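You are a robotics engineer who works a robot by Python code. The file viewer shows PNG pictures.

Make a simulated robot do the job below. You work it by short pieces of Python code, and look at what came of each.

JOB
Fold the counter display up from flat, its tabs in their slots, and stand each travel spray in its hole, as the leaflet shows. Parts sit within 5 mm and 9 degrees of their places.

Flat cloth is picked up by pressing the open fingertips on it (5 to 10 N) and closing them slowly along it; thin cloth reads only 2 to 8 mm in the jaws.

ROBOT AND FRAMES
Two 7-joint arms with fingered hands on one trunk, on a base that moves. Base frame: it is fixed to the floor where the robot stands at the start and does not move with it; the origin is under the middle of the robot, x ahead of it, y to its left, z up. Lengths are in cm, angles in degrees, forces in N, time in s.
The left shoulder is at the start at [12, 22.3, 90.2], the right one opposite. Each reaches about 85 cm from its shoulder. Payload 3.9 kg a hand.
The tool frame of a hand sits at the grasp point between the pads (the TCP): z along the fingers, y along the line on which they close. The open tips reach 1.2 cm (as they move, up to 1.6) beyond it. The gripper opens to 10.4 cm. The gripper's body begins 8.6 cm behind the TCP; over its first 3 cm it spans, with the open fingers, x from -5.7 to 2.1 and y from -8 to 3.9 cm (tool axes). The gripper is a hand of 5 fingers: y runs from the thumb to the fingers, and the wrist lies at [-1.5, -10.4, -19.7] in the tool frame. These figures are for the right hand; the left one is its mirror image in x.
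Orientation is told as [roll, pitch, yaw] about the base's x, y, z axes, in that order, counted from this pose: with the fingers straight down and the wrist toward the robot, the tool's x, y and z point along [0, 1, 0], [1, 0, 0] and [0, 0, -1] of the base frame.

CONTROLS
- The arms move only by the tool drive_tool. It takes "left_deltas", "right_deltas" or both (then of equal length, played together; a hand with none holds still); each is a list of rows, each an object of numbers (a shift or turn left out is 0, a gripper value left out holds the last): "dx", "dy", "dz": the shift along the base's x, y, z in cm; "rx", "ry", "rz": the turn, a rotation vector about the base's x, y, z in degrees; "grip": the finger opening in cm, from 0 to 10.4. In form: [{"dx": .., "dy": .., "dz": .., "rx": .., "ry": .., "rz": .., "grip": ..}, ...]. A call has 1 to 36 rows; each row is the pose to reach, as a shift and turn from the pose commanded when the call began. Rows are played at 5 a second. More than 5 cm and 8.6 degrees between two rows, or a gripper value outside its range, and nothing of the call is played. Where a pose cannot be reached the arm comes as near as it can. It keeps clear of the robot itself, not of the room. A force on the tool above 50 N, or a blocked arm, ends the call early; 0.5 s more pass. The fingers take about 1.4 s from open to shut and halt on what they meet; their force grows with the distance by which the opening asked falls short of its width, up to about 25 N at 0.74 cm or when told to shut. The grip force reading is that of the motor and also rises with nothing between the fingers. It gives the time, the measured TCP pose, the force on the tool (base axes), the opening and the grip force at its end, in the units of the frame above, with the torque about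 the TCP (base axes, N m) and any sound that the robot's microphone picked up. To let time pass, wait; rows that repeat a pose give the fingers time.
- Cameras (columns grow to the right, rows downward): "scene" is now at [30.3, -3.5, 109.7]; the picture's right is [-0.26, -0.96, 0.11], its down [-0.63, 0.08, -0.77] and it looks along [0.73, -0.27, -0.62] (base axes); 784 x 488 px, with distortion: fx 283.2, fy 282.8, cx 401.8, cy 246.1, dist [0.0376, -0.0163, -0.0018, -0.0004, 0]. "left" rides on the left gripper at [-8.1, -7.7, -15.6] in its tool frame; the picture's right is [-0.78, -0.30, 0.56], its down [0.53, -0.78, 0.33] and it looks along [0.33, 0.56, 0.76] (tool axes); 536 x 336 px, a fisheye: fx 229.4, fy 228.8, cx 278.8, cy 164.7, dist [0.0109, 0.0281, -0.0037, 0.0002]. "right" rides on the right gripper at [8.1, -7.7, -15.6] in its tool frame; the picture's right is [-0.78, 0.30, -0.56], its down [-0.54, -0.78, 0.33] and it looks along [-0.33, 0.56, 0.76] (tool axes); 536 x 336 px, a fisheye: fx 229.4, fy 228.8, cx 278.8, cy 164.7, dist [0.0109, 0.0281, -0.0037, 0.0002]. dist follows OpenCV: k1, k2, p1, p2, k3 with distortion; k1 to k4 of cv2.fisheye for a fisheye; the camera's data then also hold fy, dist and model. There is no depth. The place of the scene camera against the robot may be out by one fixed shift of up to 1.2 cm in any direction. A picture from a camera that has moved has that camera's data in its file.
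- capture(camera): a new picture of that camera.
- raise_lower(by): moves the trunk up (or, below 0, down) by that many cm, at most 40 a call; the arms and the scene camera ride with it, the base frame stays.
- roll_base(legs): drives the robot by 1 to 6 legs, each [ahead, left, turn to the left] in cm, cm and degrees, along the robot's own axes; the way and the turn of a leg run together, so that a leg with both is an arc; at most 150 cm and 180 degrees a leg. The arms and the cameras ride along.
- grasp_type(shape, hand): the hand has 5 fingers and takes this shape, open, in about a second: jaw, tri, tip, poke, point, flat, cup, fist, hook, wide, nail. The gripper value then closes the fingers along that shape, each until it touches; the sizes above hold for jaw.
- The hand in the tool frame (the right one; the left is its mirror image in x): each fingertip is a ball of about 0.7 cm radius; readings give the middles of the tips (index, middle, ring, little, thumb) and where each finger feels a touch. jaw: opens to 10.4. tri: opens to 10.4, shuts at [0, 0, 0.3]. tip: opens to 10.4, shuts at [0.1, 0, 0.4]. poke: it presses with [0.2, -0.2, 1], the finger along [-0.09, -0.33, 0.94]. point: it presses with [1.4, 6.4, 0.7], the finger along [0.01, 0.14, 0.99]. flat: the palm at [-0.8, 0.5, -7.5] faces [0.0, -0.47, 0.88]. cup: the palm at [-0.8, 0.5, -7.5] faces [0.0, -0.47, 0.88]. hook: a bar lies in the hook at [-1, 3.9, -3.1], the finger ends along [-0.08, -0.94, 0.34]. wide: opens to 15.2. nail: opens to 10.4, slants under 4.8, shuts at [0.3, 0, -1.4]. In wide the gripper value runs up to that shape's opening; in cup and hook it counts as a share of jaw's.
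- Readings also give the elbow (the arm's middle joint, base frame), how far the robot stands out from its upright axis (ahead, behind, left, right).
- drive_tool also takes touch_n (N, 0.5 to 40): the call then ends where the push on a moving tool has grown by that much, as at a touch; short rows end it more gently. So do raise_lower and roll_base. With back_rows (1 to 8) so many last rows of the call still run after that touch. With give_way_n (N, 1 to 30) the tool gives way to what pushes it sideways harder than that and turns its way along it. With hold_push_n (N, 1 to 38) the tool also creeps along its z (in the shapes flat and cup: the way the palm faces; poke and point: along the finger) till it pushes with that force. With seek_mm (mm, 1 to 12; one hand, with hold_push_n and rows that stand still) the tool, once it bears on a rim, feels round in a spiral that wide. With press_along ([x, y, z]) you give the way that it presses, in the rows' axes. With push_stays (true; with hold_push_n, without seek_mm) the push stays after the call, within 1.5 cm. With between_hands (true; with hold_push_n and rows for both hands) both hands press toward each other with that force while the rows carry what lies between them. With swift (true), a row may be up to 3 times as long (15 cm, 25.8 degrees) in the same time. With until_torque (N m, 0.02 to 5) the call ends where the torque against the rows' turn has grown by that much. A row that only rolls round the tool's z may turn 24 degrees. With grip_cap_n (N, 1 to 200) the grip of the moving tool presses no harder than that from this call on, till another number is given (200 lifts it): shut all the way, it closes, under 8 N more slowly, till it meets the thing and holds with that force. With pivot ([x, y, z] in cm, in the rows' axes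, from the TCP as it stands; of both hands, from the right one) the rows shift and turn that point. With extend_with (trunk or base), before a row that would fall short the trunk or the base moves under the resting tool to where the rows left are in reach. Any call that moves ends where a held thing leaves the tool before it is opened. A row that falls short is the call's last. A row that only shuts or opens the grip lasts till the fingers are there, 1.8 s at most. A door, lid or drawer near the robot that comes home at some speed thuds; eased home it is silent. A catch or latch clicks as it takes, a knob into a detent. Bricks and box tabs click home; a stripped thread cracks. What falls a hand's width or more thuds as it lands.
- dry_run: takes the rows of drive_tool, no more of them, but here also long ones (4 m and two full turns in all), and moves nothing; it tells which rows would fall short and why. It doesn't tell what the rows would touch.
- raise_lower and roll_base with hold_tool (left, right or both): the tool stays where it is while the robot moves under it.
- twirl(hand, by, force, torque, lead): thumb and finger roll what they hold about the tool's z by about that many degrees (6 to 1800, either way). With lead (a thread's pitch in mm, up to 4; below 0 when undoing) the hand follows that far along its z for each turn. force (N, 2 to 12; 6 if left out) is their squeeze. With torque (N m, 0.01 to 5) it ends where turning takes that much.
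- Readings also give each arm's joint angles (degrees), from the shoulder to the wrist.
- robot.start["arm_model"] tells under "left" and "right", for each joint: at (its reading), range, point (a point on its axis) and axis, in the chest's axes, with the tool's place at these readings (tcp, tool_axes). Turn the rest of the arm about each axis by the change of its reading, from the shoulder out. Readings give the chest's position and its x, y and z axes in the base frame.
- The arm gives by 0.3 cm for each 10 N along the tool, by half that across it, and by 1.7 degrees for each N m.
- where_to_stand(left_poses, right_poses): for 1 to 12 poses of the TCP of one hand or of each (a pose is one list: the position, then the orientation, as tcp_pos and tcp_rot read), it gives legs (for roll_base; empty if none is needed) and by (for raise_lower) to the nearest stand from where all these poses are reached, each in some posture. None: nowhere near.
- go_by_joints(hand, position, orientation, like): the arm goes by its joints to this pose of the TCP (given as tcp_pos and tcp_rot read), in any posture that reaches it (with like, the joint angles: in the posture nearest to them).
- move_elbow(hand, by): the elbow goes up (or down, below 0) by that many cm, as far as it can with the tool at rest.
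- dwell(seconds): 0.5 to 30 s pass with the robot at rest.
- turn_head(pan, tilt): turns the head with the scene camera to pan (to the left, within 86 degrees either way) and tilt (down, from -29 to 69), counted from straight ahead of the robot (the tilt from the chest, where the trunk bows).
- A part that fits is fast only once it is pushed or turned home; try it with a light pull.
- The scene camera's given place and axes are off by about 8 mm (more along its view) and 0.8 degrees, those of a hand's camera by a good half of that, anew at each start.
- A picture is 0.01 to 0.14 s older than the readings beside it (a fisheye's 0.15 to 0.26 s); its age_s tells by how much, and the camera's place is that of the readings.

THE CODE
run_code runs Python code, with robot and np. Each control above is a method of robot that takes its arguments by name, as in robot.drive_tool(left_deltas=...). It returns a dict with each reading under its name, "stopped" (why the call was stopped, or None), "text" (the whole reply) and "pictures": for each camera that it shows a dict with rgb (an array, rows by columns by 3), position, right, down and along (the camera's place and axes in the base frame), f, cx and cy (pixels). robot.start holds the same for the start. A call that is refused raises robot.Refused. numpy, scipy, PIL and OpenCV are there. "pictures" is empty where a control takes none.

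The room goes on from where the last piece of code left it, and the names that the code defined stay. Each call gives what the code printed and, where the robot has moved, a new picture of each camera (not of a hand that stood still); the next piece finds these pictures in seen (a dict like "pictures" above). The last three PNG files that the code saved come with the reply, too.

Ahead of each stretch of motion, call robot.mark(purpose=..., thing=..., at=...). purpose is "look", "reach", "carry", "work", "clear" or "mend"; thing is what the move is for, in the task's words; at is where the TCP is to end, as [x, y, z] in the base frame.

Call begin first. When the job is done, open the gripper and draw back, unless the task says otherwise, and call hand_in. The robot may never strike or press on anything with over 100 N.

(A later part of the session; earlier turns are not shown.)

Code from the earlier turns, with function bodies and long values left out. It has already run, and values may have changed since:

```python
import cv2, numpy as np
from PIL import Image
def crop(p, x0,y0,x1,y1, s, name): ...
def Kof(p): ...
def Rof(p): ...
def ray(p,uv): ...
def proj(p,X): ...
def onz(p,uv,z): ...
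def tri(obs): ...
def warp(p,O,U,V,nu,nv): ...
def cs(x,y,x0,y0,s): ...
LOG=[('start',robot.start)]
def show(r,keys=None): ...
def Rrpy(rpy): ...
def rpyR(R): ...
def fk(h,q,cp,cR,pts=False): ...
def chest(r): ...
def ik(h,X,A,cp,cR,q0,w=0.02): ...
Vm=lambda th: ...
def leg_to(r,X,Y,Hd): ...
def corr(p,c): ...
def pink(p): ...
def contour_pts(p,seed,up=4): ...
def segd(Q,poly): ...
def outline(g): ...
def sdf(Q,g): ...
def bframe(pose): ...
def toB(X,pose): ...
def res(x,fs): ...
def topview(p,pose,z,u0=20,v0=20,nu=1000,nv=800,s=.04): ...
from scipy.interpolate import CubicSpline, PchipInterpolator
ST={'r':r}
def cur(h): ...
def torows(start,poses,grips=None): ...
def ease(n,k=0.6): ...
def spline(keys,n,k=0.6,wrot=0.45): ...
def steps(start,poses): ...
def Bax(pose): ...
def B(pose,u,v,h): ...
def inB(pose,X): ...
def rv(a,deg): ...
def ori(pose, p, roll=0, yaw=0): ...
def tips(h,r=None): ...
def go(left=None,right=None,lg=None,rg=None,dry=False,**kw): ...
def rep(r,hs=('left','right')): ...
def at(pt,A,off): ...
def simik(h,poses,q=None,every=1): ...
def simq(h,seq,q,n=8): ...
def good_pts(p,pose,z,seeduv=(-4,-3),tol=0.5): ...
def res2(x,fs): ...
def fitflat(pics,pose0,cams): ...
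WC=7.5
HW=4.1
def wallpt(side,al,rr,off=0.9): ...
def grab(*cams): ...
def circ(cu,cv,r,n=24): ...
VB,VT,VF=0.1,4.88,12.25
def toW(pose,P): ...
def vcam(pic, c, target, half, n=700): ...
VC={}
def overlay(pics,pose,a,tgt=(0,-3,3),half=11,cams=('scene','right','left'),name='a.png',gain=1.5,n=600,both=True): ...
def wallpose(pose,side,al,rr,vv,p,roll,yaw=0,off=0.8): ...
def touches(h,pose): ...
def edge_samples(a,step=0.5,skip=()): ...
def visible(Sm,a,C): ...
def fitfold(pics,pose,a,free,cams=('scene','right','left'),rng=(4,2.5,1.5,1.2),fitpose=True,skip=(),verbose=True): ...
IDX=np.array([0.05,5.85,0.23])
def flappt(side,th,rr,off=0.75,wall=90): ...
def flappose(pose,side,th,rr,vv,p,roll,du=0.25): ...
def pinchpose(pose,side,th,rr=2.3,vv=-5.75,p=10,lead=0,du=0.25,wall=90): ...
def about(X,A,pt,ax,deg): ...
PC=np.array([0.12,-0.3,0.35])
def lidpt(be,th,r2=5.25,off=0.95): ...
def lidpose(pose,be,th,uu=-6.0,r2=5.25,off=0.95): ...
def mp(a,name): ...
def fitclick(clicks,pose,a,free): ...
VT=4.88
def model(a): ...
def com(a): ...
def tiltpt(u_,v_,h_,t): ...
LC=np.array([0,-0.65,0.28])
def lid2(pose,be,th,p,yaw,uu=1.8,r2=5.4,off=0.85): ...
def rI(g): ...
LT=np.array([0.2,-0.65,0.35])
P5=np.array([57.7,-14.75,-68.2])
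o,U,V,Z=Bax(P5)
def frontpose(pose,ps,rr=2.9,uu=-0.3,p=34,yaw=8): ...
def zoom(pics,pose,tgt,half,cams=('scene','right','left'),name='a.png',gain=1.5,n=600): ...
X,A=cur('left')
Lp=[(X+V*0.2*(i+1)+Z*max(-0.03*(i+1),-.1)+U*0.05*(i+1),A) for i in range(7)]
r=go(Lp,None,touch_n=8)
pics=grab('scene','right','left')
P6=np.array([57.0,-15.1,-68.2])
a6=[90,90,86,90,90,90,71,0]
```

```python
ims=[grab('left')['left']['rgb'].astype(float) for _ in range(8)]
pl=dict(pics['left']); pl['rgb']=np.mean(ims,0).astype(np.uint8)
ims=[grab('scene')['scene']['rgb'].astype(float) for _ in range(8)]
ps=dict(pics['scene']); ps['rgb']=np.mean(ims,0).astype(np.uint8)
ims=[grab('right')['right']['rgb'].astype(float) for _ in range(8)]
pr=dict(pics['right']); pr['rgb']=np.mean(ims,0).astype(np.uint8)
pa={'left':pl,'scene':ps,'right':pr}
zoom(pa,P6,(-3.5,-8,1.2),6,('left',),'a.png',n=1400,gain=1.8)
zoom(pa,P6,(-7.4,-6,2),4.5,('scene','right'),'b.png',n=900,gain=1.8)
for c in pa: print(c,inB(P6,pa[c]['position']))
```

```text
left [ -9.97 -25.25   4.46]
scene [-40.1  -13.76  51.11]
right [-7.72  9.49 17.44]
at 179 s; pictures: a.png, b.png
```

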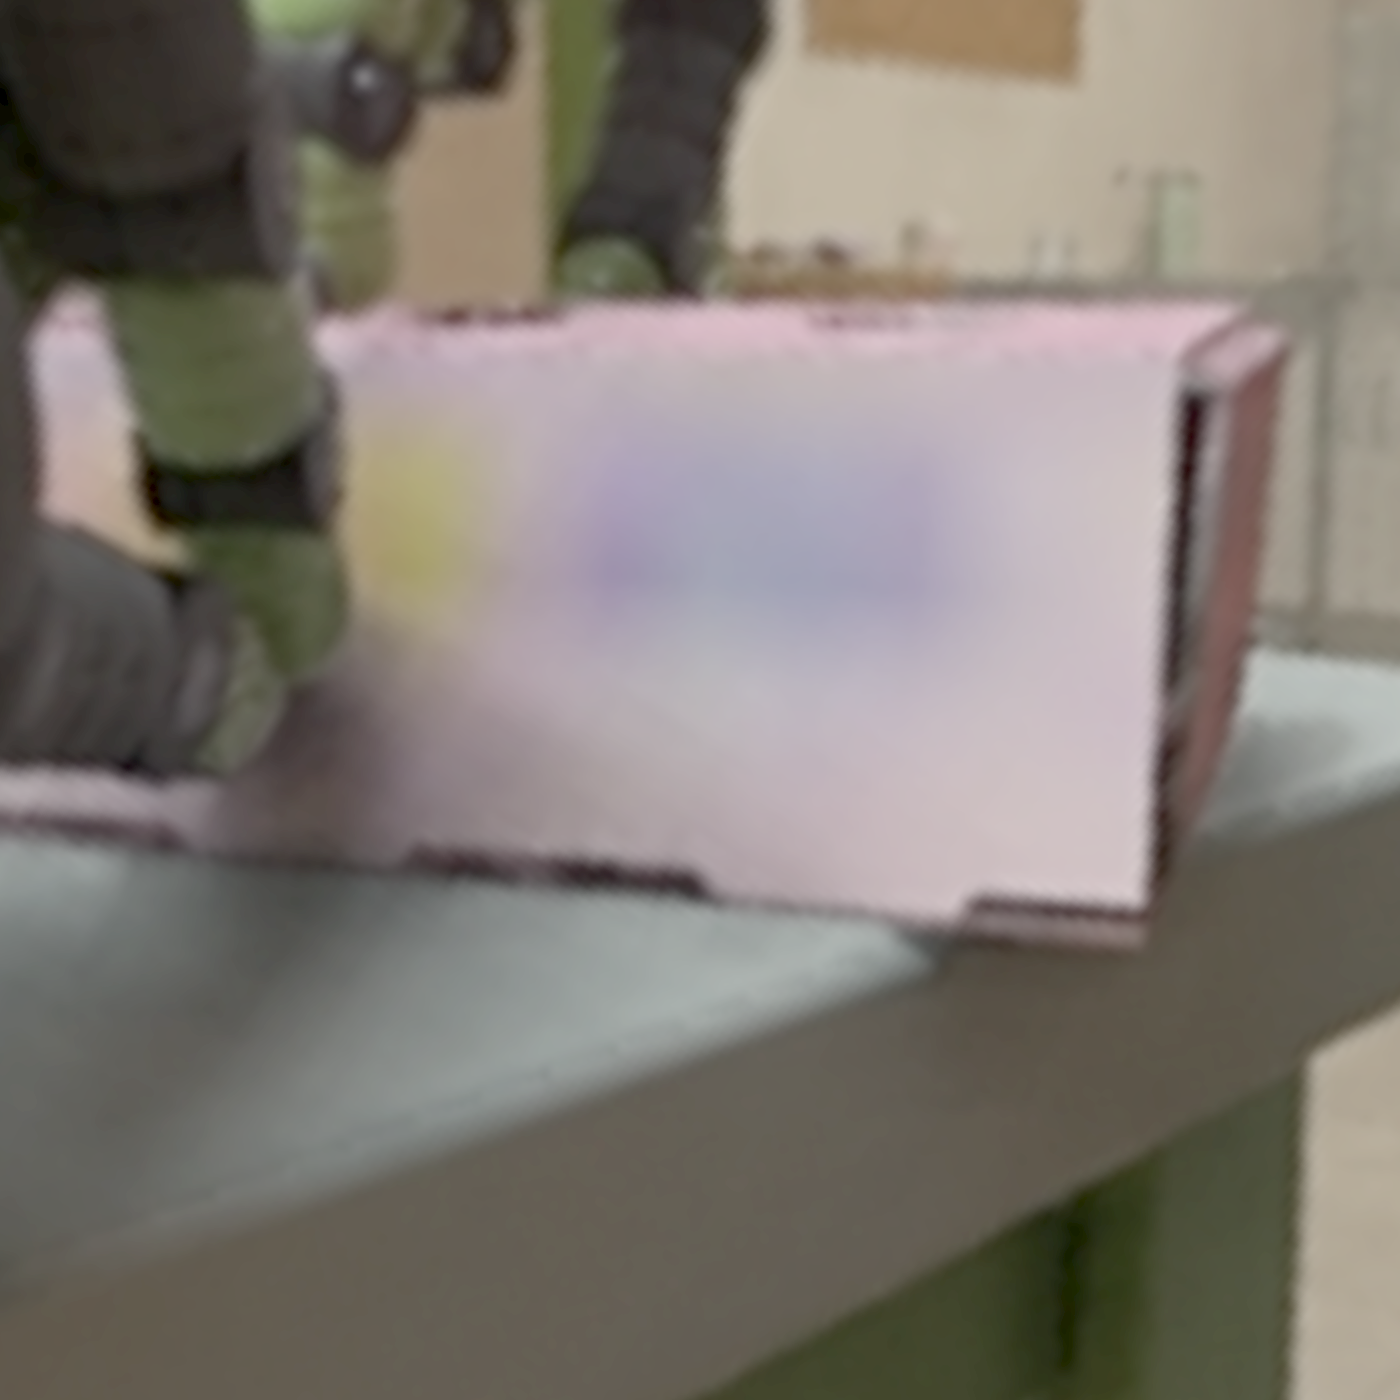

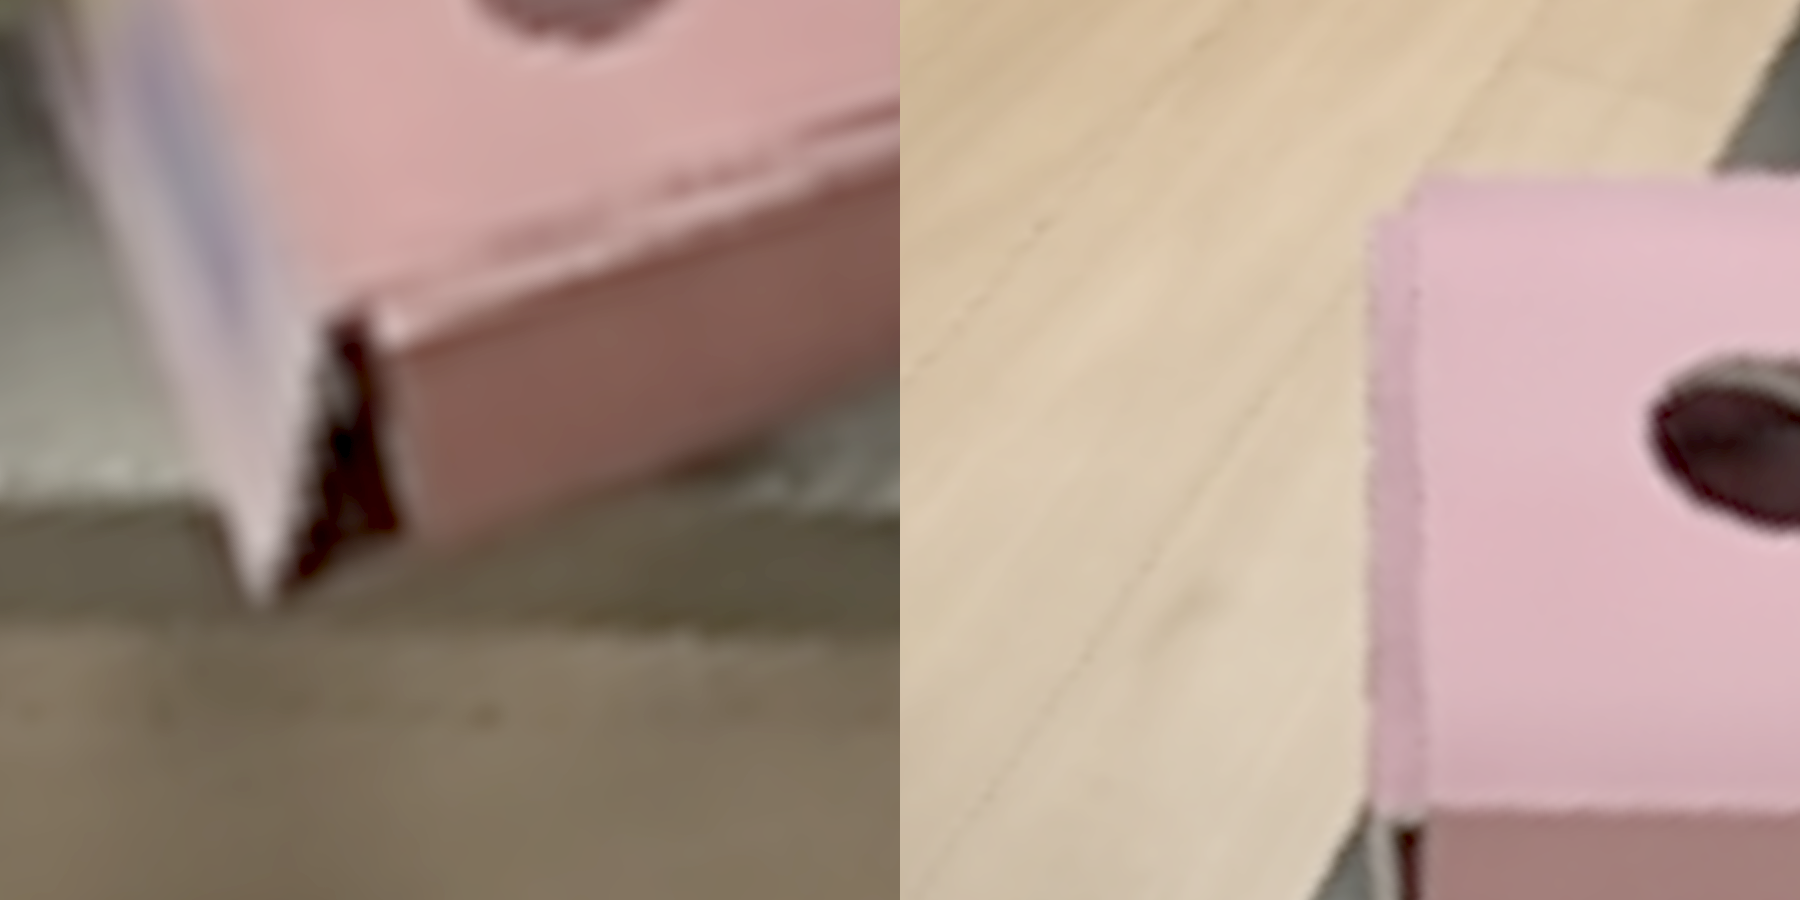

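```python
P5=np.array([57.7,-14.75,-68.2])
o,U,V,Z=Bax(P5); M=np.array([U,V,Z])
for k,r in LOG[-22:]:
    s='%6.1f '%r['t']
    for h in('left','right'):
        T=tips(h,r); 
        s+=' | %s idx %s th %s F %s w %.1f'%(h[0],np.round(inB(P5,T[0]),1),np.round(inB(P5,T[4]),1),np.round(M@np.array(r[h+'_ft_force']),1),r[h+'_width'])
    print(s, r.get('left_touch'), (r['stopped'] or '')[:20])
print(VB,VT,VF,HW,WC)
```

```text
92.0  | l idx [12.4  2.3  0.9] th [1.3 0.4 0.8] F [0.6 0.1 7.1] w 9.3 | r idx [-6.2  7.1  6.3] th [-6.4  5.8  6. ] F [ 1.1  0.2 -0.3] w 0.0 [None, [0.97, 6.27, 1.01], None, None, [-0.13, -6.13, 0.72]] 
  96.0  | l idx [12.3  2.2  0.9] th [1.2 0.2 0.7] F [-0.5 -1.7  7.5] w 9.3 | r idx [-5.9  3.9  3.9] th [-6.6  4.5  2.9] F [-1.  -0.6  1.1] w 0.0 [None, [1.03, 6.2, 1.24], None, None, [0.02, -6.09, 0.83]] 
  99.6  | l idx [12.4  2.2  0.9] th [1.2 0.2 0.7] F [-0.9 -1.6  7.6] w 9.2 | r idx [-5.7  4.1  3.5] th [-6.4  4.6  2.5] F [-0.2 -0.8  1. ] w 0.0 [None, [0.92, 6.13, 1.09], None, None, [0.08, -6.08, 0.72]] 
 102.6  | l idx [12.4  2.2  0.9] th [1.2 0.3 0.7] F [-0.1 -0.3  7.3] w 9.3 | r idx [-8.4  3.9  6.3] th [-9.6  3.8  2.8] F [-0.1  0.5 -1. ] w 2.2 [None, [0.93, 6.2, 1.07], None, None, [0.18, -6.06, 0.79]] 
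 107.9  | l idx [12.  11.3  1. ] th [2.4 5.3 0.7] F [ 0.3 -3.5  7.8] w 9.4 | r idx [-8.3  3.8  6.5] th [-9.5  3.7  3. ] F [ 0.2 -0.8  0.9] w 2.2 [None, [0.95, 6.04, 1.25], None, None, [-0.1, -5.67, 0.89]] 
 111.5  | l idx [11.4 12.5  0.8] th [2.1 6.  0.8] F [-0.4 -2.6  7.5] w 9.4 | r idx [-8.3  3.8  6.5] th [-9.5  3.8  3. ] F [ 0.3 -0.1  0.3] w 2.2 [None, [0.9, 6.2, 1.16], None, None, [-0.38, -6.07, 0.91]] 
 118.4  | l idx [ 8.5 11.1  9.1] th [-0.9  4.3  9.1] F [-0.8  0.2  0.3] w 9.8 | r idx [-8.9 15.7  3.3] th [-9.4 15.3  2.6] F [-0.6 -0.7 -0.1] w 0.0 None 
 123.2  | l idx [-4.   2.5  3.2] th [-4.5  1.9  2.6] F [ 0.5 -0.5  0.5] w 0.0 | r idx [ 6.4 17.1 -1.7] th [ 5.7 16.6 -1.8] F [-0.7  0.2  0.4] w 0.0 None 
 126.0  | l idx [-2.5  3.5  1.3] th [-3.   2.9  0.9] F [-1.7 -0.6  6.9] w 0.0 | r idx [ 6.4 17.1 -1.7] th [ 5.6 16.6 -1.9] F [ 0.2 -0.1 -0.6] w 0.0 None 
 130.2  | l idx [-2.2  3.4  1.3] th [-2.8  3.   0.9] F [-1.5 -2.   6.3] w 0.0 | r idx [-0.  10.5 10.6] th [-0.  10.8  9.6] F [0.6 0.9 0.8] w 0.0 None 
 132.6  | l idx [-2.2  3.4  1.3] th [-2.8  3.   0.9] F [-2.2 -1.4  6.8] w 0.0 | r idx [-4.2  8.1  9.1] th [-4.1  8.7  8.3] F [ 2.  -0.5  0.8] w 0.0 None 
 139.2  | l idx [1.2 3.9 6.6] th [-3.3  1.4  7.3] F [-0.1  0.4  0.3] w 4.0 | r idx [-5.3  7.3  6.3] th [-5.2  8.1  5.5] F [ 0.3  0.6 -0.2] w 0.0 None 
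 145.6  | l idx [-4.8 -4.1  6.4] th [-4.6 -4.9  5.7] F [-0.4  0.6  0.2] w 0.0 | r idx [-5.2  7.3  6.3] th [-5.2  8.   5.5] F [-0.   0.3 -0.8] w 0.0 None 
 150.7  | l idx [-4.8 -4.8  1.8] th [-4.5 -5.6  0.9] F [ 0.3 -0.1  1.1] w 0.0 | r idx [-5.2  7.3  6.2] th [-5.2  8.   5.7] F [ 0.4 -0.1  1.1] w 0.0 None stopped in row 7 (le
 152.9  | l idx [-2.3 -4.5  1.4] th [-2.3 -5.4  0.8] F [-0.6  0.1  2.3] w 0.0 | r idx [-5.3  7.3  6.2] th [-5.2  8.   5.7] F [-0.5  0.2 -0.2] w 0.0 None 
 157.9  | l idx [ 2.7 -4.4  1.3] th [ 2.9 -5.3  0.9] F [-0.6  0.6  3.8] w 0.0 | r idx [-5.3  7.3  6.3] th [-5.2  8.   5.7] F [-0.1 -0.2 -0.7] w 0.0 None 
 165.1  | l idx [ 2.9 -4.5  1.3] th [ 3.  -5.3  0.8] F [-0.4  1.1  5.1] w 0.0 | r idx [ 1.7 -3.7  7.7] th [0.6 2.6 3.8] F [-0.1  0.8  1.2] w 6.1 None 
 170.4  | l idx [  0.3 -12.9   2.3] th [  0.7 -13.6   1.6] F [ 0.8  1.1 -0.8] w 0.0 | r idx [ 1.5 -3.6  7.4] th [0.4 2.8 3.8] F [-0.4  0.   0.5] w 6.1 None 
 173.7  | l idx [-1.  -9.   7.3] th [-0.6 -9.5  6.7] F [-0.4 -0.3 -0.2] w 0.0 | r idx [ 1.9 -4.5  5.4] th [1.2 1.5 3.6] F [-0.8 -0.1  0.5] w 4.7 None 
 176.4  | l idx [-0.6 -8.8  3.6] th [-0.1 -9.5  3. ] F [-1.7 -4.2  6.3] w 0.0 | r idx [ 1.8 -4.4  5.3] th [1.3 1.2 3.7] F [-0.7  1.9 -0.9] w 4.4 None 
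 177.9  | l idx [ 0.2 -8.   2.3] th [ 0.8 -8.6  1.7] F [-1.5 -9.4  6.2] w 0.0 | r idx [ 1.9 -4.1  5.4] th [1.4 1.6 3.7] F [1.2 7.6 0.7] w 4.5 [[-0.19, 0.15, 0.76], None, None, None, None] 
 179.4  | l idx [ 0.2 -8.2  2.3] th [ 0.9 -8.6  1.7] F [-1.3 -7.2  2.1] w 0.0 | r idx [ 2.  -3.5  5.4] th [1.4 1.5 3.8] F [1.5 8.  1.3] w 4.0 None stopped in row 5 (le
0.1 4.88 12.25 4.1 7.5
at 179 s; pictures: none, as the robot has not moved
```

```python
zoom(pa,P6,(0,-4,2.5),9.5,('scene','right'),'a.png',n=950,gain=1.6)
VC1=dict(VC)
zoom(pa,P6,(0,-7,2.5),9.5,('left',),'b.png',n=1400,gain=1.6)
VC1['left']=VC['left']
```

```text
at 179 s; pictures: a.png, b.png
```

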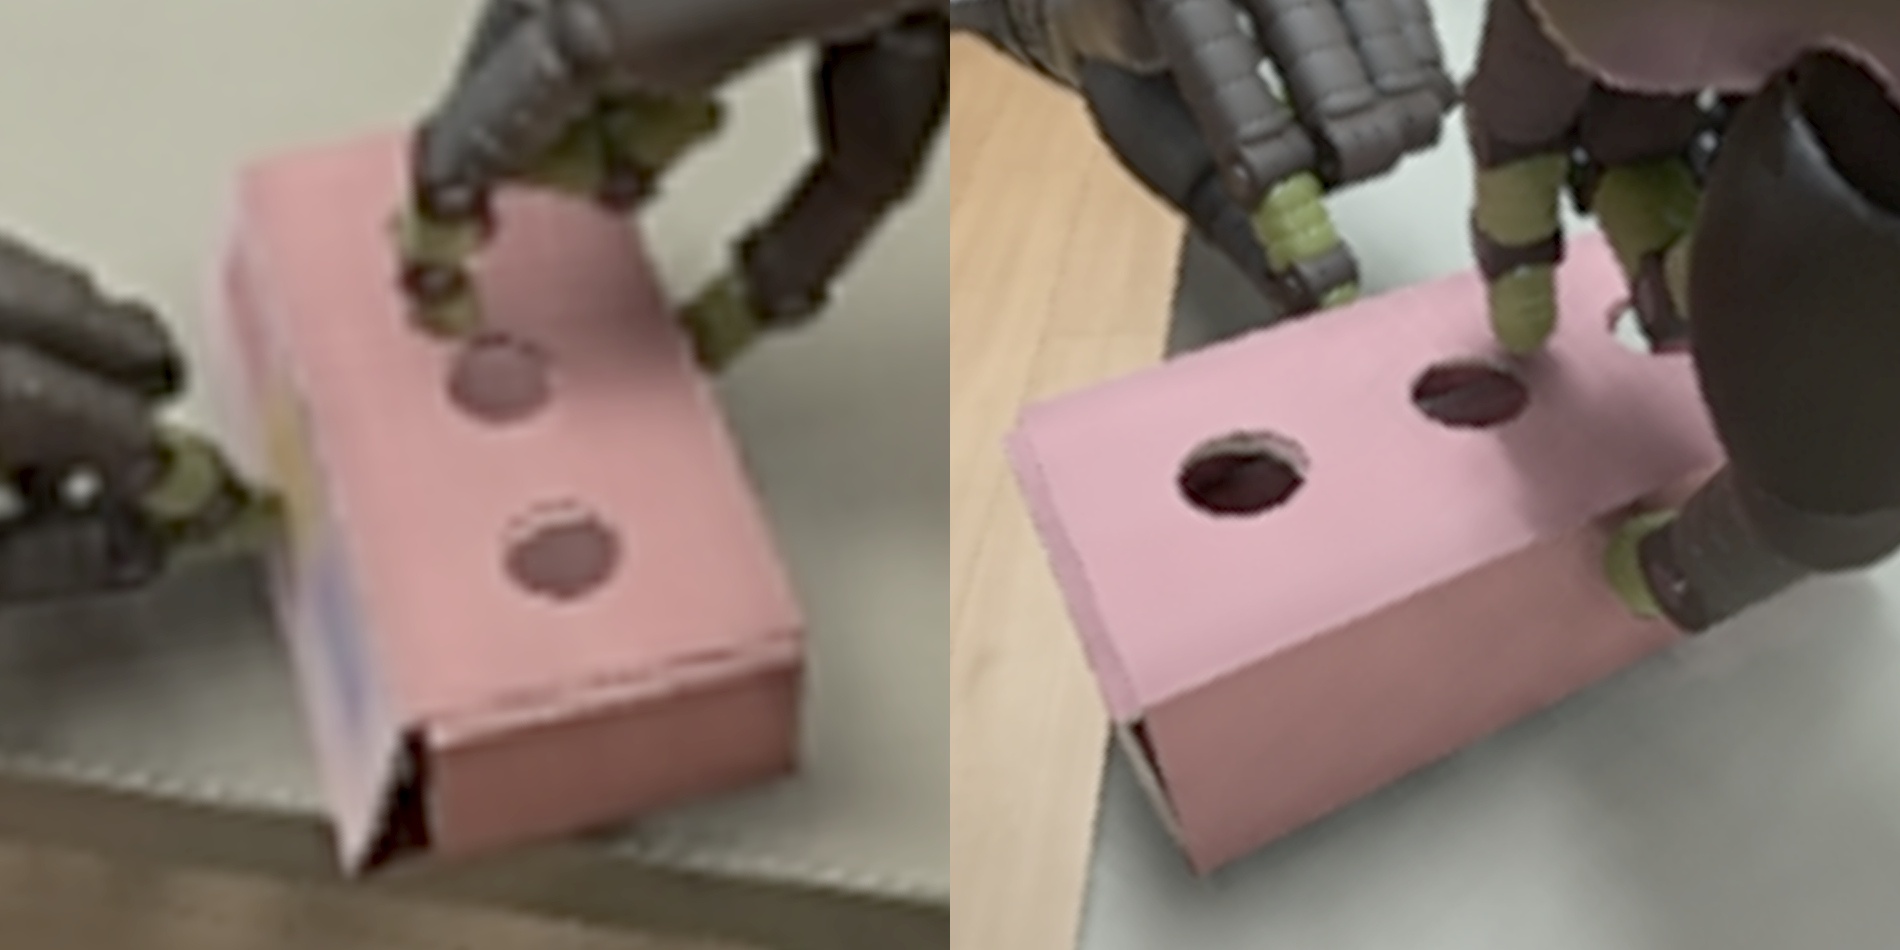

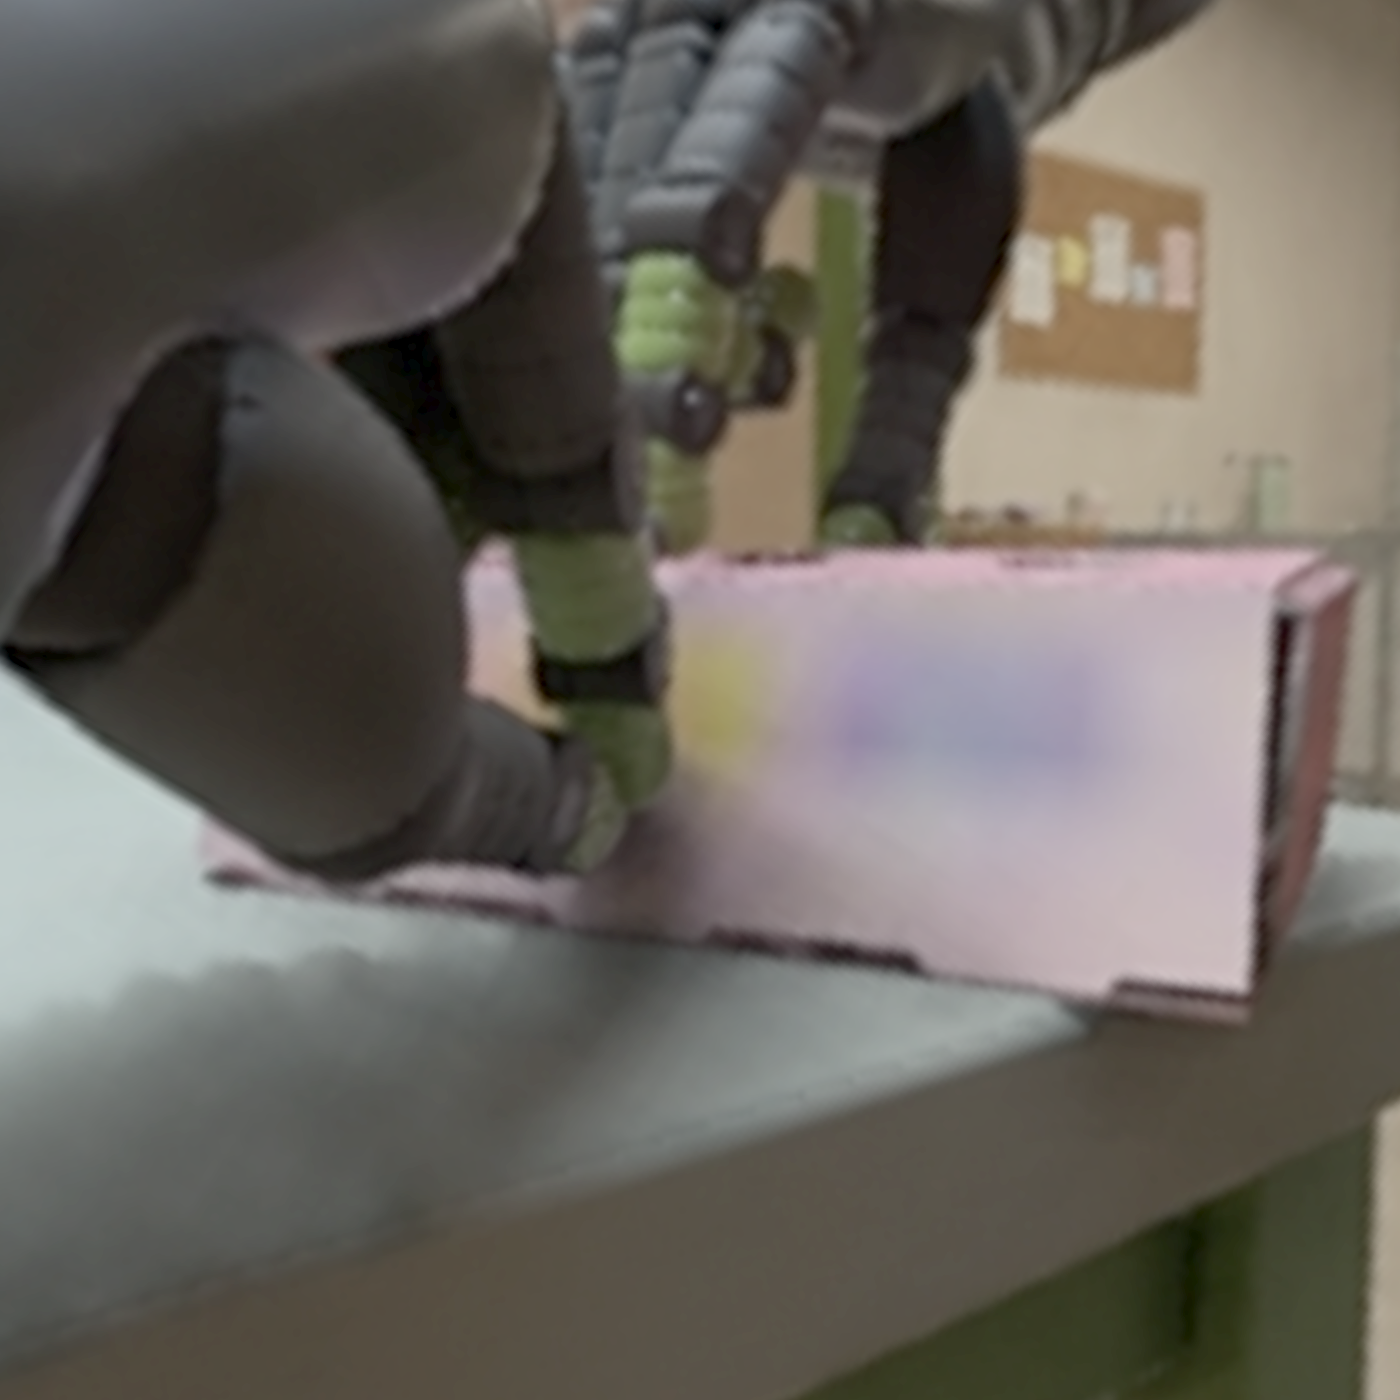

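```python
def tric(clicks,VCx=None):
    VCx=VCx or VC
    Aq=np.zeros((3,3)); b=np.zeros(3); L=[]
    for c,uv in clicks:
        un,p=VCx[c]; d=np.ravel(ray(p,un(uv))); d=d/np.linalg.norm(d); Pm=np.eye(3)-np.outer(d,d)
        Aq+=Pm; b+=Pm@p['position']; L.append((Pm,p['position']))
    X=np.linalg.solve(Aq,b); return X,[round(float(np.linalg.norm(Pm@(X-o_))),2) for Pm,o_ in L]
C={'topRB':[('scene',(802,622)),('right',(1143-950,708)),('left',(1328,549))],
'topRF':[('scene',(395,718)),('right',(1022-950,408)),('left',(1275,585))],
'topLF':[('scene',(243,172)),('right',(1600-950,232))],
'holeR':[('scene',(560,549)),('right',(1243-950,473))],
'holeM':[('scene',(500,379)),('right',(1470-950,393))],
'baseRB':[('scene',(797,770)),('right',(1203-950,873))],
'wallRF':[('scene',(433,745)),('right',(1005-950,438)),('left',(1312,608))],
'wallRB':[('scene',(803,650)),('right',(1113-950,722)),('left',(1352,570))],
'frontRB':[('scene',(348,875)),('left',(1251,990))]}
for k,v in C.items():
    X,e=tric(v,VC1); print(k,inB(P6,X).round(2),e)
X,A=cur('right'); print('thumb contact',inB(P6,X+A@np.array([0.18,-2.01,0.5])),'index',inB(P6,X+A@np.array([0.31,3.13,1.21])))
print(inB(P6,tips('right')[0]),inB(P6,tips('right')[4]))
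print([inB(P6,t).round(2) for t in tips('left')])
```

```text
topRB [-6.81  0.49  4.72] [0.17, 0.25, 0.32]
topRF [-6.98 -7.14  4.36] [0.13, 0.3, 0.4]
topLF [ 6.52 -7.31  4.83] [0.46, 0.46]
holeR [-3.88 -3.32  4.78] [0.11, 0.11]
holeM [ 0.55 -3.4   4.76] [0.1, 0.1]
baseRB [-6.71  0.74  0.23] [0.16, 0.16]
wallRF [-7.42 -6.64  4.1 ] [0.14, 0.34, 0.32]
wallRB [-7.21  0.35  4.43] [0.2, 0.27, 0.31]
frontRB [-7.24 -8.14 -0.09] [0.16, 0.16]
thumb contact [1.3  0.21 3.79] index [ 1.73 -4.89  4.63]
[ 1.94 -4.33  5.39] [1.3  0.76 3.79]
[array([ 0.11, -8.96,  2.3 ]), array([  0.68, -14.37,   5.47]), array([  2.11, -15.19,   5.62]), array([  3.27, -15.85,   5.93]), array([ 0.79, -9.4 ,  1.72])]
at 179 s; pictures: none, as the robot has not moved
```

```python
o,U,V,Z=Bax(P6)
X0,A0=cur('right'); TH=tips('right')[4].copy()
print('tool y in box',np.array([U,V,Z])@A0[:,1],'tool x',np.array([U,V,Z])@A0[:,0])
def thoff(g): return np.array([0.12,-(g/2+0.65)+0.145,0.34])
def rpose(g,dt,dyaw,TH=TH):
    A=rv(Z,dyaw)@rv(U,-dt)@A0   # dt>0: index goes down
    return at(TH,A,thoff(g))
def idxof(p,g): return inB(P6,p[0]+p[1]@np.array([0.03,g/2+0.65,0.3]))
for g,dt,dy in[(4.05,0,0),(7,3,0),(8.6,8,0),(8.6,15,0),(8.0,20,0),(8.0,20,-2),(8.0,20,2)]:
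    print(g,dt,dy,idxof(rpose(g,dt,dy),g).round(2))
```

```text
tool y in box [ 0.1  -0.95  0.3 ] tool x [-0.99 -0.11 -0.01]
4.05 0 0 [ 1.93 -4.16  5.37]
7 3 0 [ 2.23 -7.08  5.84]
8.6 8 0 [ 2.4 -8.8  5.4]
8.6 15 0 [ 2.4  -8.92  4.23]
8.0 20 0 [ 2.33 -8.33  3.41]
8.0 20 -2 [ 2.65 -8.29  3.41]
8.0 20 2 [ 2.02 -8.36  3.41]
at 179 s; pictures: none, as the robot has not moved
```

```python
n=14; t=ease(n,0.6)
gs=PchipInterpolator([0,.3,.55,.75,1],[4.05,6.9,8.5,8.7,8.25])(t)
dts=PchipInterpolator([0,.3,.55,.75,1],[0,2,7,14,20.5])(t)
dys=-2.5*np.clip(t/0.7,0,1)
R=[rpose(g,d,y) for g,d,y in zip(gs,dts,dys)]
for p,g in zip(R,gs): print(round(g,2),idxof(p,g).round(2))
print(steps(cur('right'),R))
r=go(right=R,rg=list(gs),dry=True)
```

```text
4.46 [ 1.98 -4.55  5.49]
5.02 [ 2.06 -5.09  5.63]
5.67 [ 2.16 -5.72  5.78]
6.36 [ 2.27 -6.39  5.89]
7.04 [ 2.39 -7.07  5.96]
7.75 [ 2.53 -7.81  5.92]
8.34 [ 2.66 -8.44  5.73]
8.57 [ 2.74 -8.73  5.35]
8.67 [ 2.81 -8.9   4.8 ]
8.7 [ 2.83 -8.96  4.31]
8.63 [ 2.82 -8.91  3.94]
8.51 [ 2.8  -8.78  3.65]
8.37 [ 2.78 -8.64  3.44]
8.25 [ 2.77 -8.52  3.31]
(np.float64(0.3820698637461752), np.float64(3.3743021055252167))
every row is in reach
right fingertips at the last pose, as now bent (base frame): [[64.5, -14.8, 85.5], [61.6, -16.0, 90.7], [61.7, -17.6, 91.6], [61.9, -18.8, 92.4], [59.2, -15.9, 85.8]]
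at 179 s; pictures: scene
```

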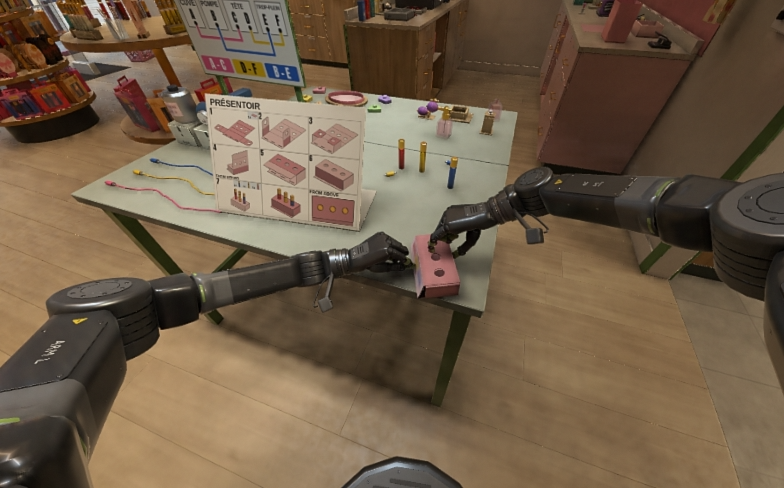

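```python
robot.mark(purpose='reach',thing='counter display top and front wall',at=[float(x) for x in R[-1][0]])
r=go(right=R,rg=[float(g) for g in gs],grip_cap_n=14)
def stat(pose,r=None):
    r=r or ST['r']; o,U,V,Z=Bax(pose); M=np.array([U,V,Z])
    print('t',r['t'],'stopped',r['stopped'],[l for l in r['text'].split('\n') if 'sound' in l or 'click' in l or 'hear' in l])
    for h in('left','right'):
        T=tips(h,r)
        print(h,'idx',np.round(inB(pose,T[0]),2),'th',np.round(inB(pose,T[4]),2),'F',np.round(M@np.array(r[h+'_ft_force']),1),'w',r[h+'_width'],'gf',r[h+'_grip_force'],'touch',[None if x is None else x.round(2).tolist() for x in touches(h,pose)])
stat(P6)
pics=grab('scene','right','left'); zoom(pics,P6,(-1,-5,2.5),9.5,name='a.png',n=660)
```

```text
t 182.7 stopped None []
left idx [ 0.27 -8.87  2.33] th [ 0.82 -9.38  1.72] F [-0.5 -5.6  2.8] w 0.0 gf 8.2 touch []
right idx [ 2.85 -8.42  3.2 ] th [1.68 0.66 4.02] F [-0.1  3.4  3.2] w 8.61 gf 13.4 touch [[2.78, -7.97, 3.21], None, None, None, [1.62, 0.06, 4.41]]
at 183 s; pictures: scene, right, a.png
```

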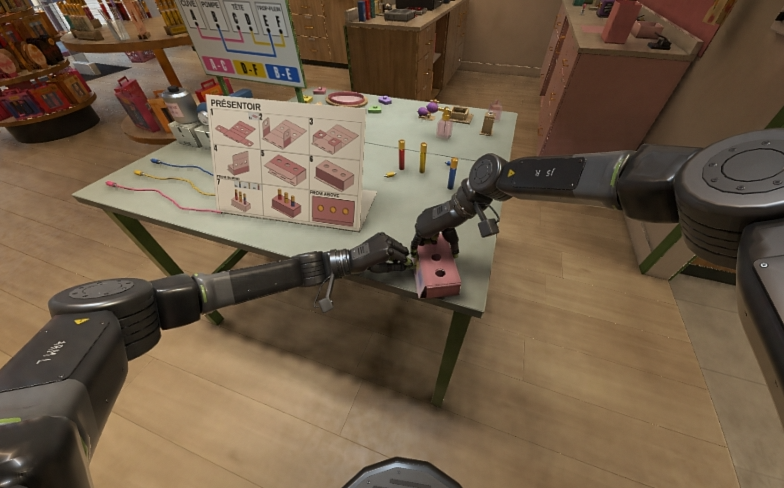

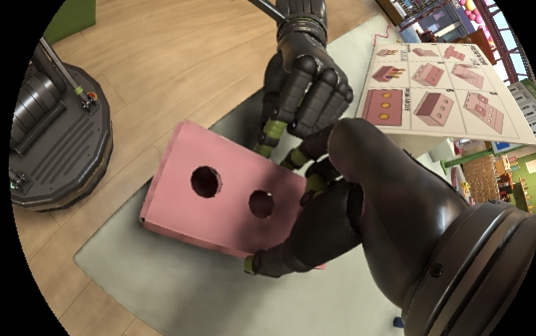

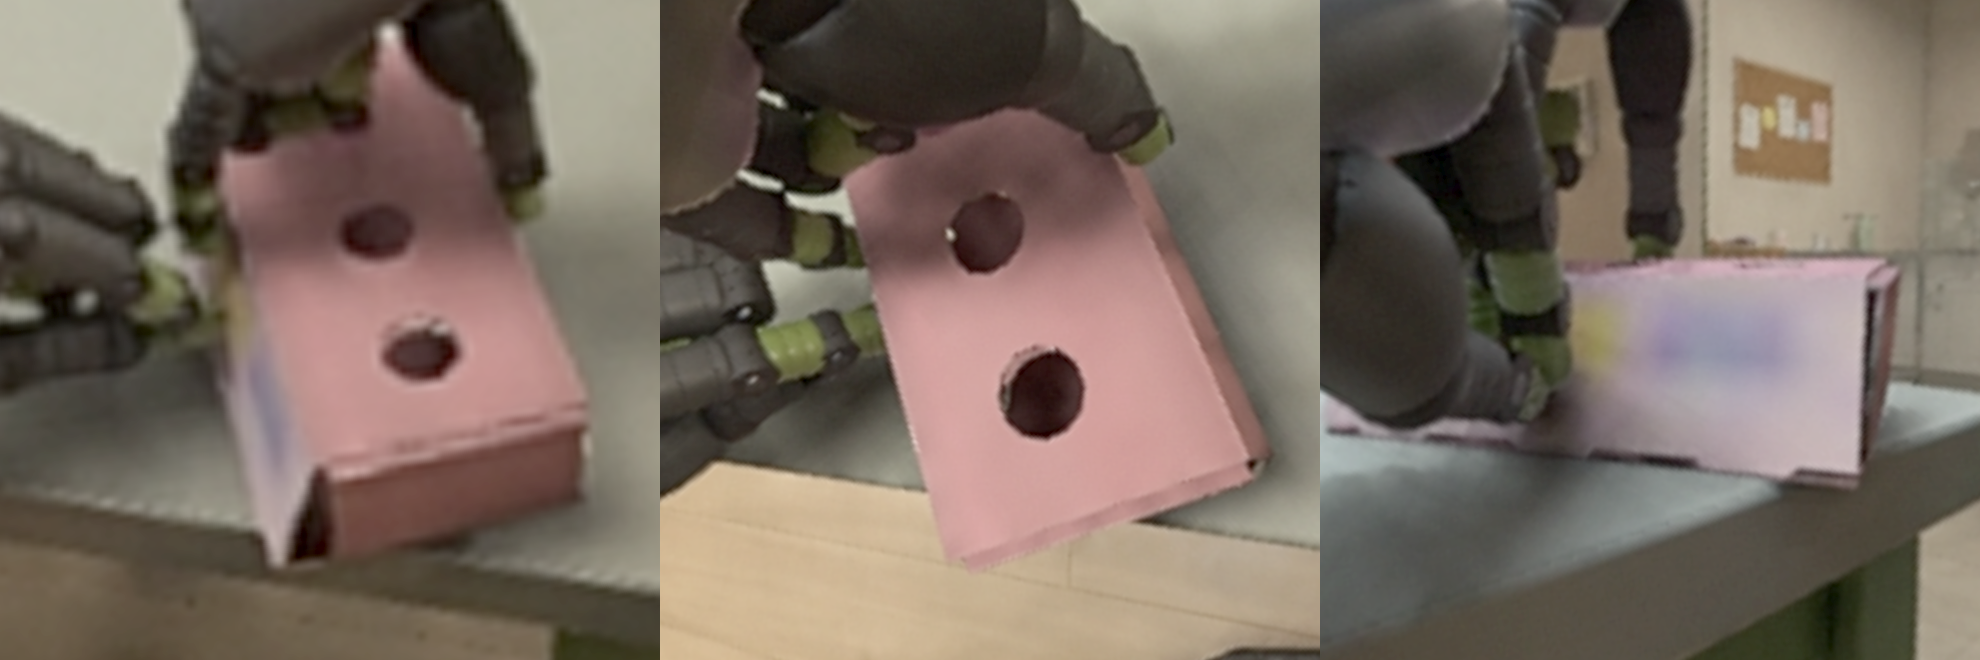

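```python
XR,AR=cur('right'); XL,AL=cur('left'); piv=B(P6,1.62,0.06,4.41)
n=7; t=ease(n,0.6)
R=[]; L=[]
for s_ in t:
    p=about(XR,AR,piv,U,4.8*s_); R.append((p[0]-0.12*s_*Z,p[1]))
    L.append((XL-0.2*min(1,2*s_)*V+0.5*s_*Z-0.1*s_*V,AL))
print(idxof(R[-1],8.1)-idxof((XR,AR),8.1))
robot.mark(purpose='work',thing='counter display: lift the tabs over the lip',at=[float(x) for x in R[-1][0]])
r=go(left=L,right=R,rg=[7.6]*n,lg=[0.0]*n,grip_cap_n=14)
stat(P6)
pics=grab('scene','right','left'); zoom(pics,P6,(-1,-5,2.5),9.5,name='a.png',n=660); zoom(pics,P6,(-3.5,-8,1.7),6,('left',),'b.png',n=900,gain=1.8)
```

```text
[ 0.   -0.04  0.63]
t 184.7 stopped None []
left idx [ 0.3  -8.85  2.74] th [ 0.81 -9.45  1.96] F [-0.3 -0.6 -0.7] w 0.0 gf 14.1 touch []
right idx [ 2.77 -8.46  3.79] th [1.49 0.23 3.51] F [0.1 0.3 0.2] w 8.49 gf 14.0 touch [[2.83, -8.08, 3.72], None, None, None, [1.42, -0.31, 3.77]]
at 185 s; pictures: scene, right, left, a.png, b.png
```

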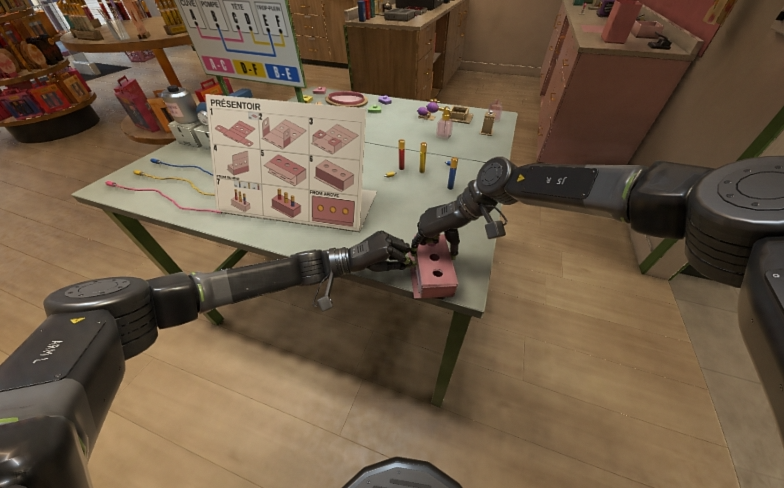

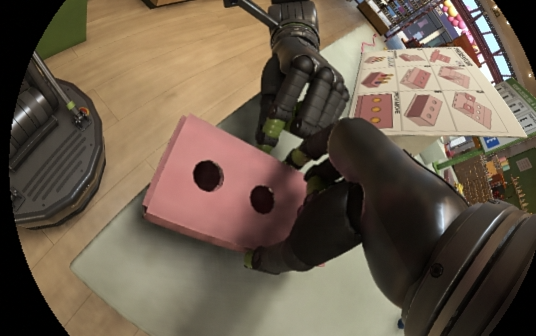

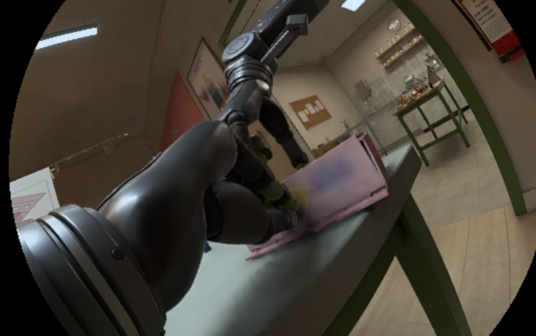

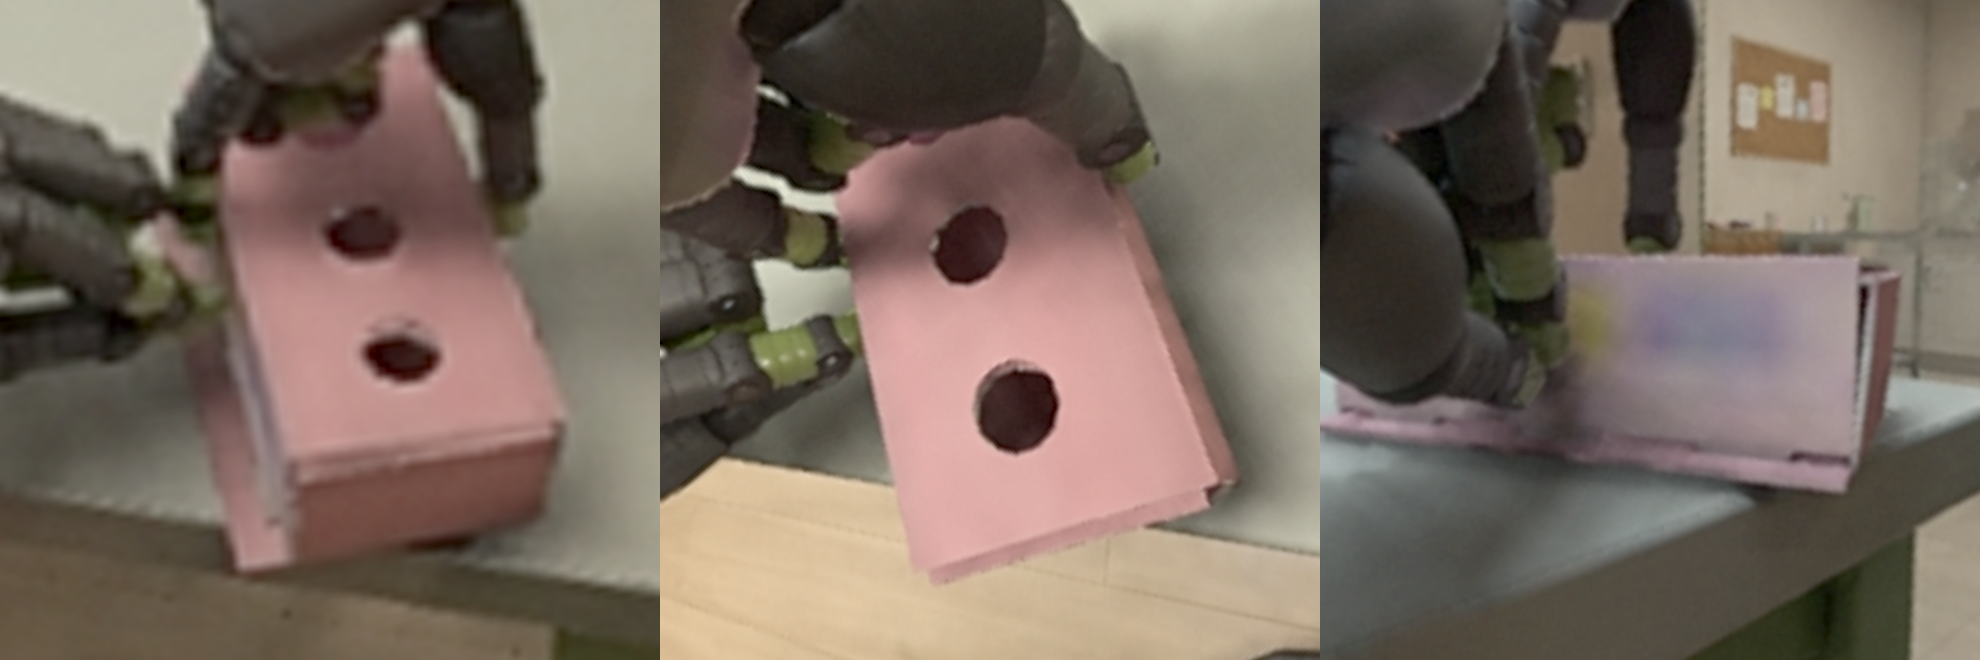

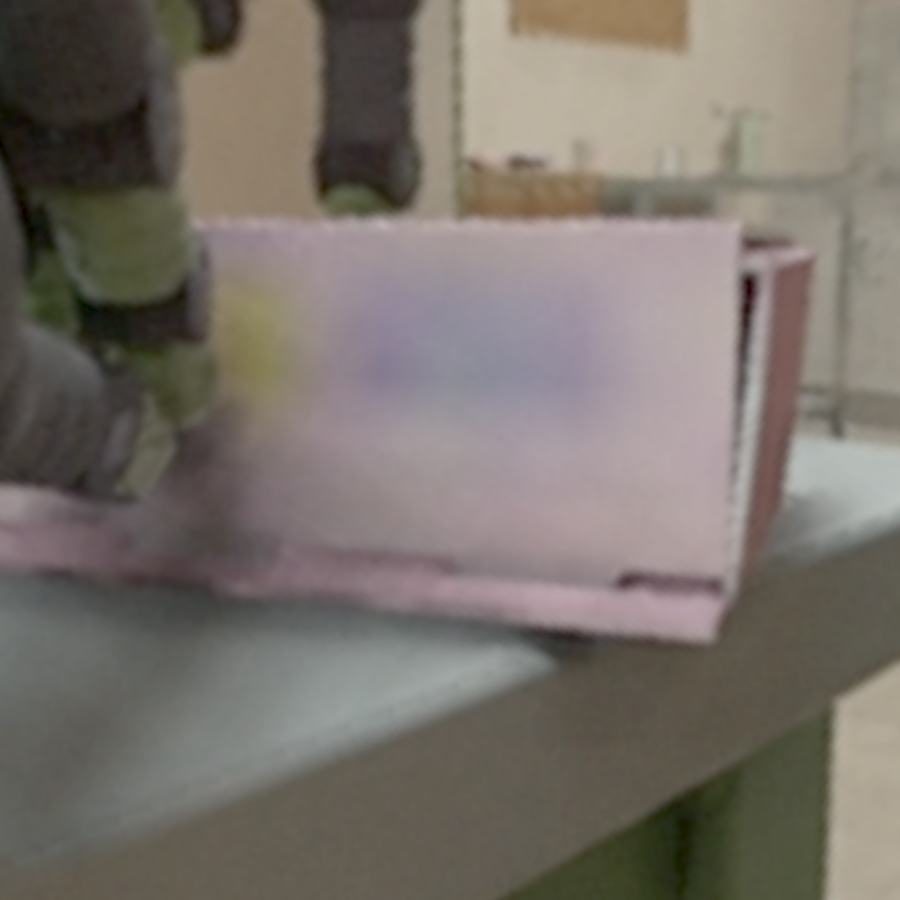

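```python
def avg(*cams,n=6):
    out={}
    for c in cams:
        L_=[grab(c)[c] for _ in range(n)]; p=dict(L_[-1]); p['rgb']=np.mean([q['rgb'].astype(float) for q in L_],0).round().astype(np.uint8); out[c]=p
    return out
pa=avg('scene','right','left')
zoom(pa,P6,(-4.5,-7.8,1),5,('scene','left'),'a.png',n=950,gain=1.6)
zoom(pa,P6,(4,-7.8,1),5,('scene','left'),'b.png',n=950,gain=1.8)
print(ST['r']['text'])
```

```text
t: 184.7
left_tcp_pos: [65.81, -12.02, 84.97]
left_tcp_rot: [-0.2, -56.5, -150.3]
left_ft_force: [0.5, 0.5, -0.7]
left_moment: [0.01, 0.0, -0.02]
left_width: 0.0
left_grip_force: 14.1
left_shape: tip
left_fingertips: [[-0.17, 0.22, 0.4], [0.89, -0.41, -4.99], [2.42, -0.68, -5.88], [3.56, -0.83, -6.49], [0.41, -0.72, 0.39]]
left_joint angles: [62.6, 41.8, -89.2, 77.9, 18.8, 40.6, 45.7]
left_elbow: [97.55, 22.57, 100.3]
right_tcp_pos: [61.8, -15.48, 86.25]
right_tcp_rot: [-1.9, -1.9, 13.2]
right_ft_force: [-0.2, -0.2, 0.2]
right_moment: [-0.03, 0.0, 0.02]
right_width: 8.49
right_grip_force: 14.0
right_shape: tip
right_fingertips: [[0.01, 4.18, 0.41], [-0.77, -0.16, -5.91], [-2.47, -0.39, -6.53], [-3.72, -0.64, -7.0], [-0.03, -4.61, 0.4]]
right_touch: [[-0.11, 3.81, 0.47], -, -, -, [0.11, -4.07, 0.15]]
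right_joint angles: [101.1, 14.1, -121.3, 63.3, -29.6, 46.1, 107.1]
right_elbow: [29.59, -0.13, 116.83]
left joints allow a turn about the tool's z of: [250.0, -170.0]
right joints allow a turn about the tool's z of: [40.0, -40.0]
trunk travel left (down, up): [-25.4, 13.7]
robot x, y, heading: [50.86, 39.14, -79.6]
stands out: [62.5, 39.0, 49.4, 36.6]
chest position: [51.24, 40.07, 113.91]
chest axes: [[0.1809, -0.981, -0.0704], [0.9834, 0.1814, -0.0009], [0.0136, -0.0691, 0.9975]]
head pan, tilt: [8.0, 42.0]
at 188 s; pictures: a.png, b.png
```

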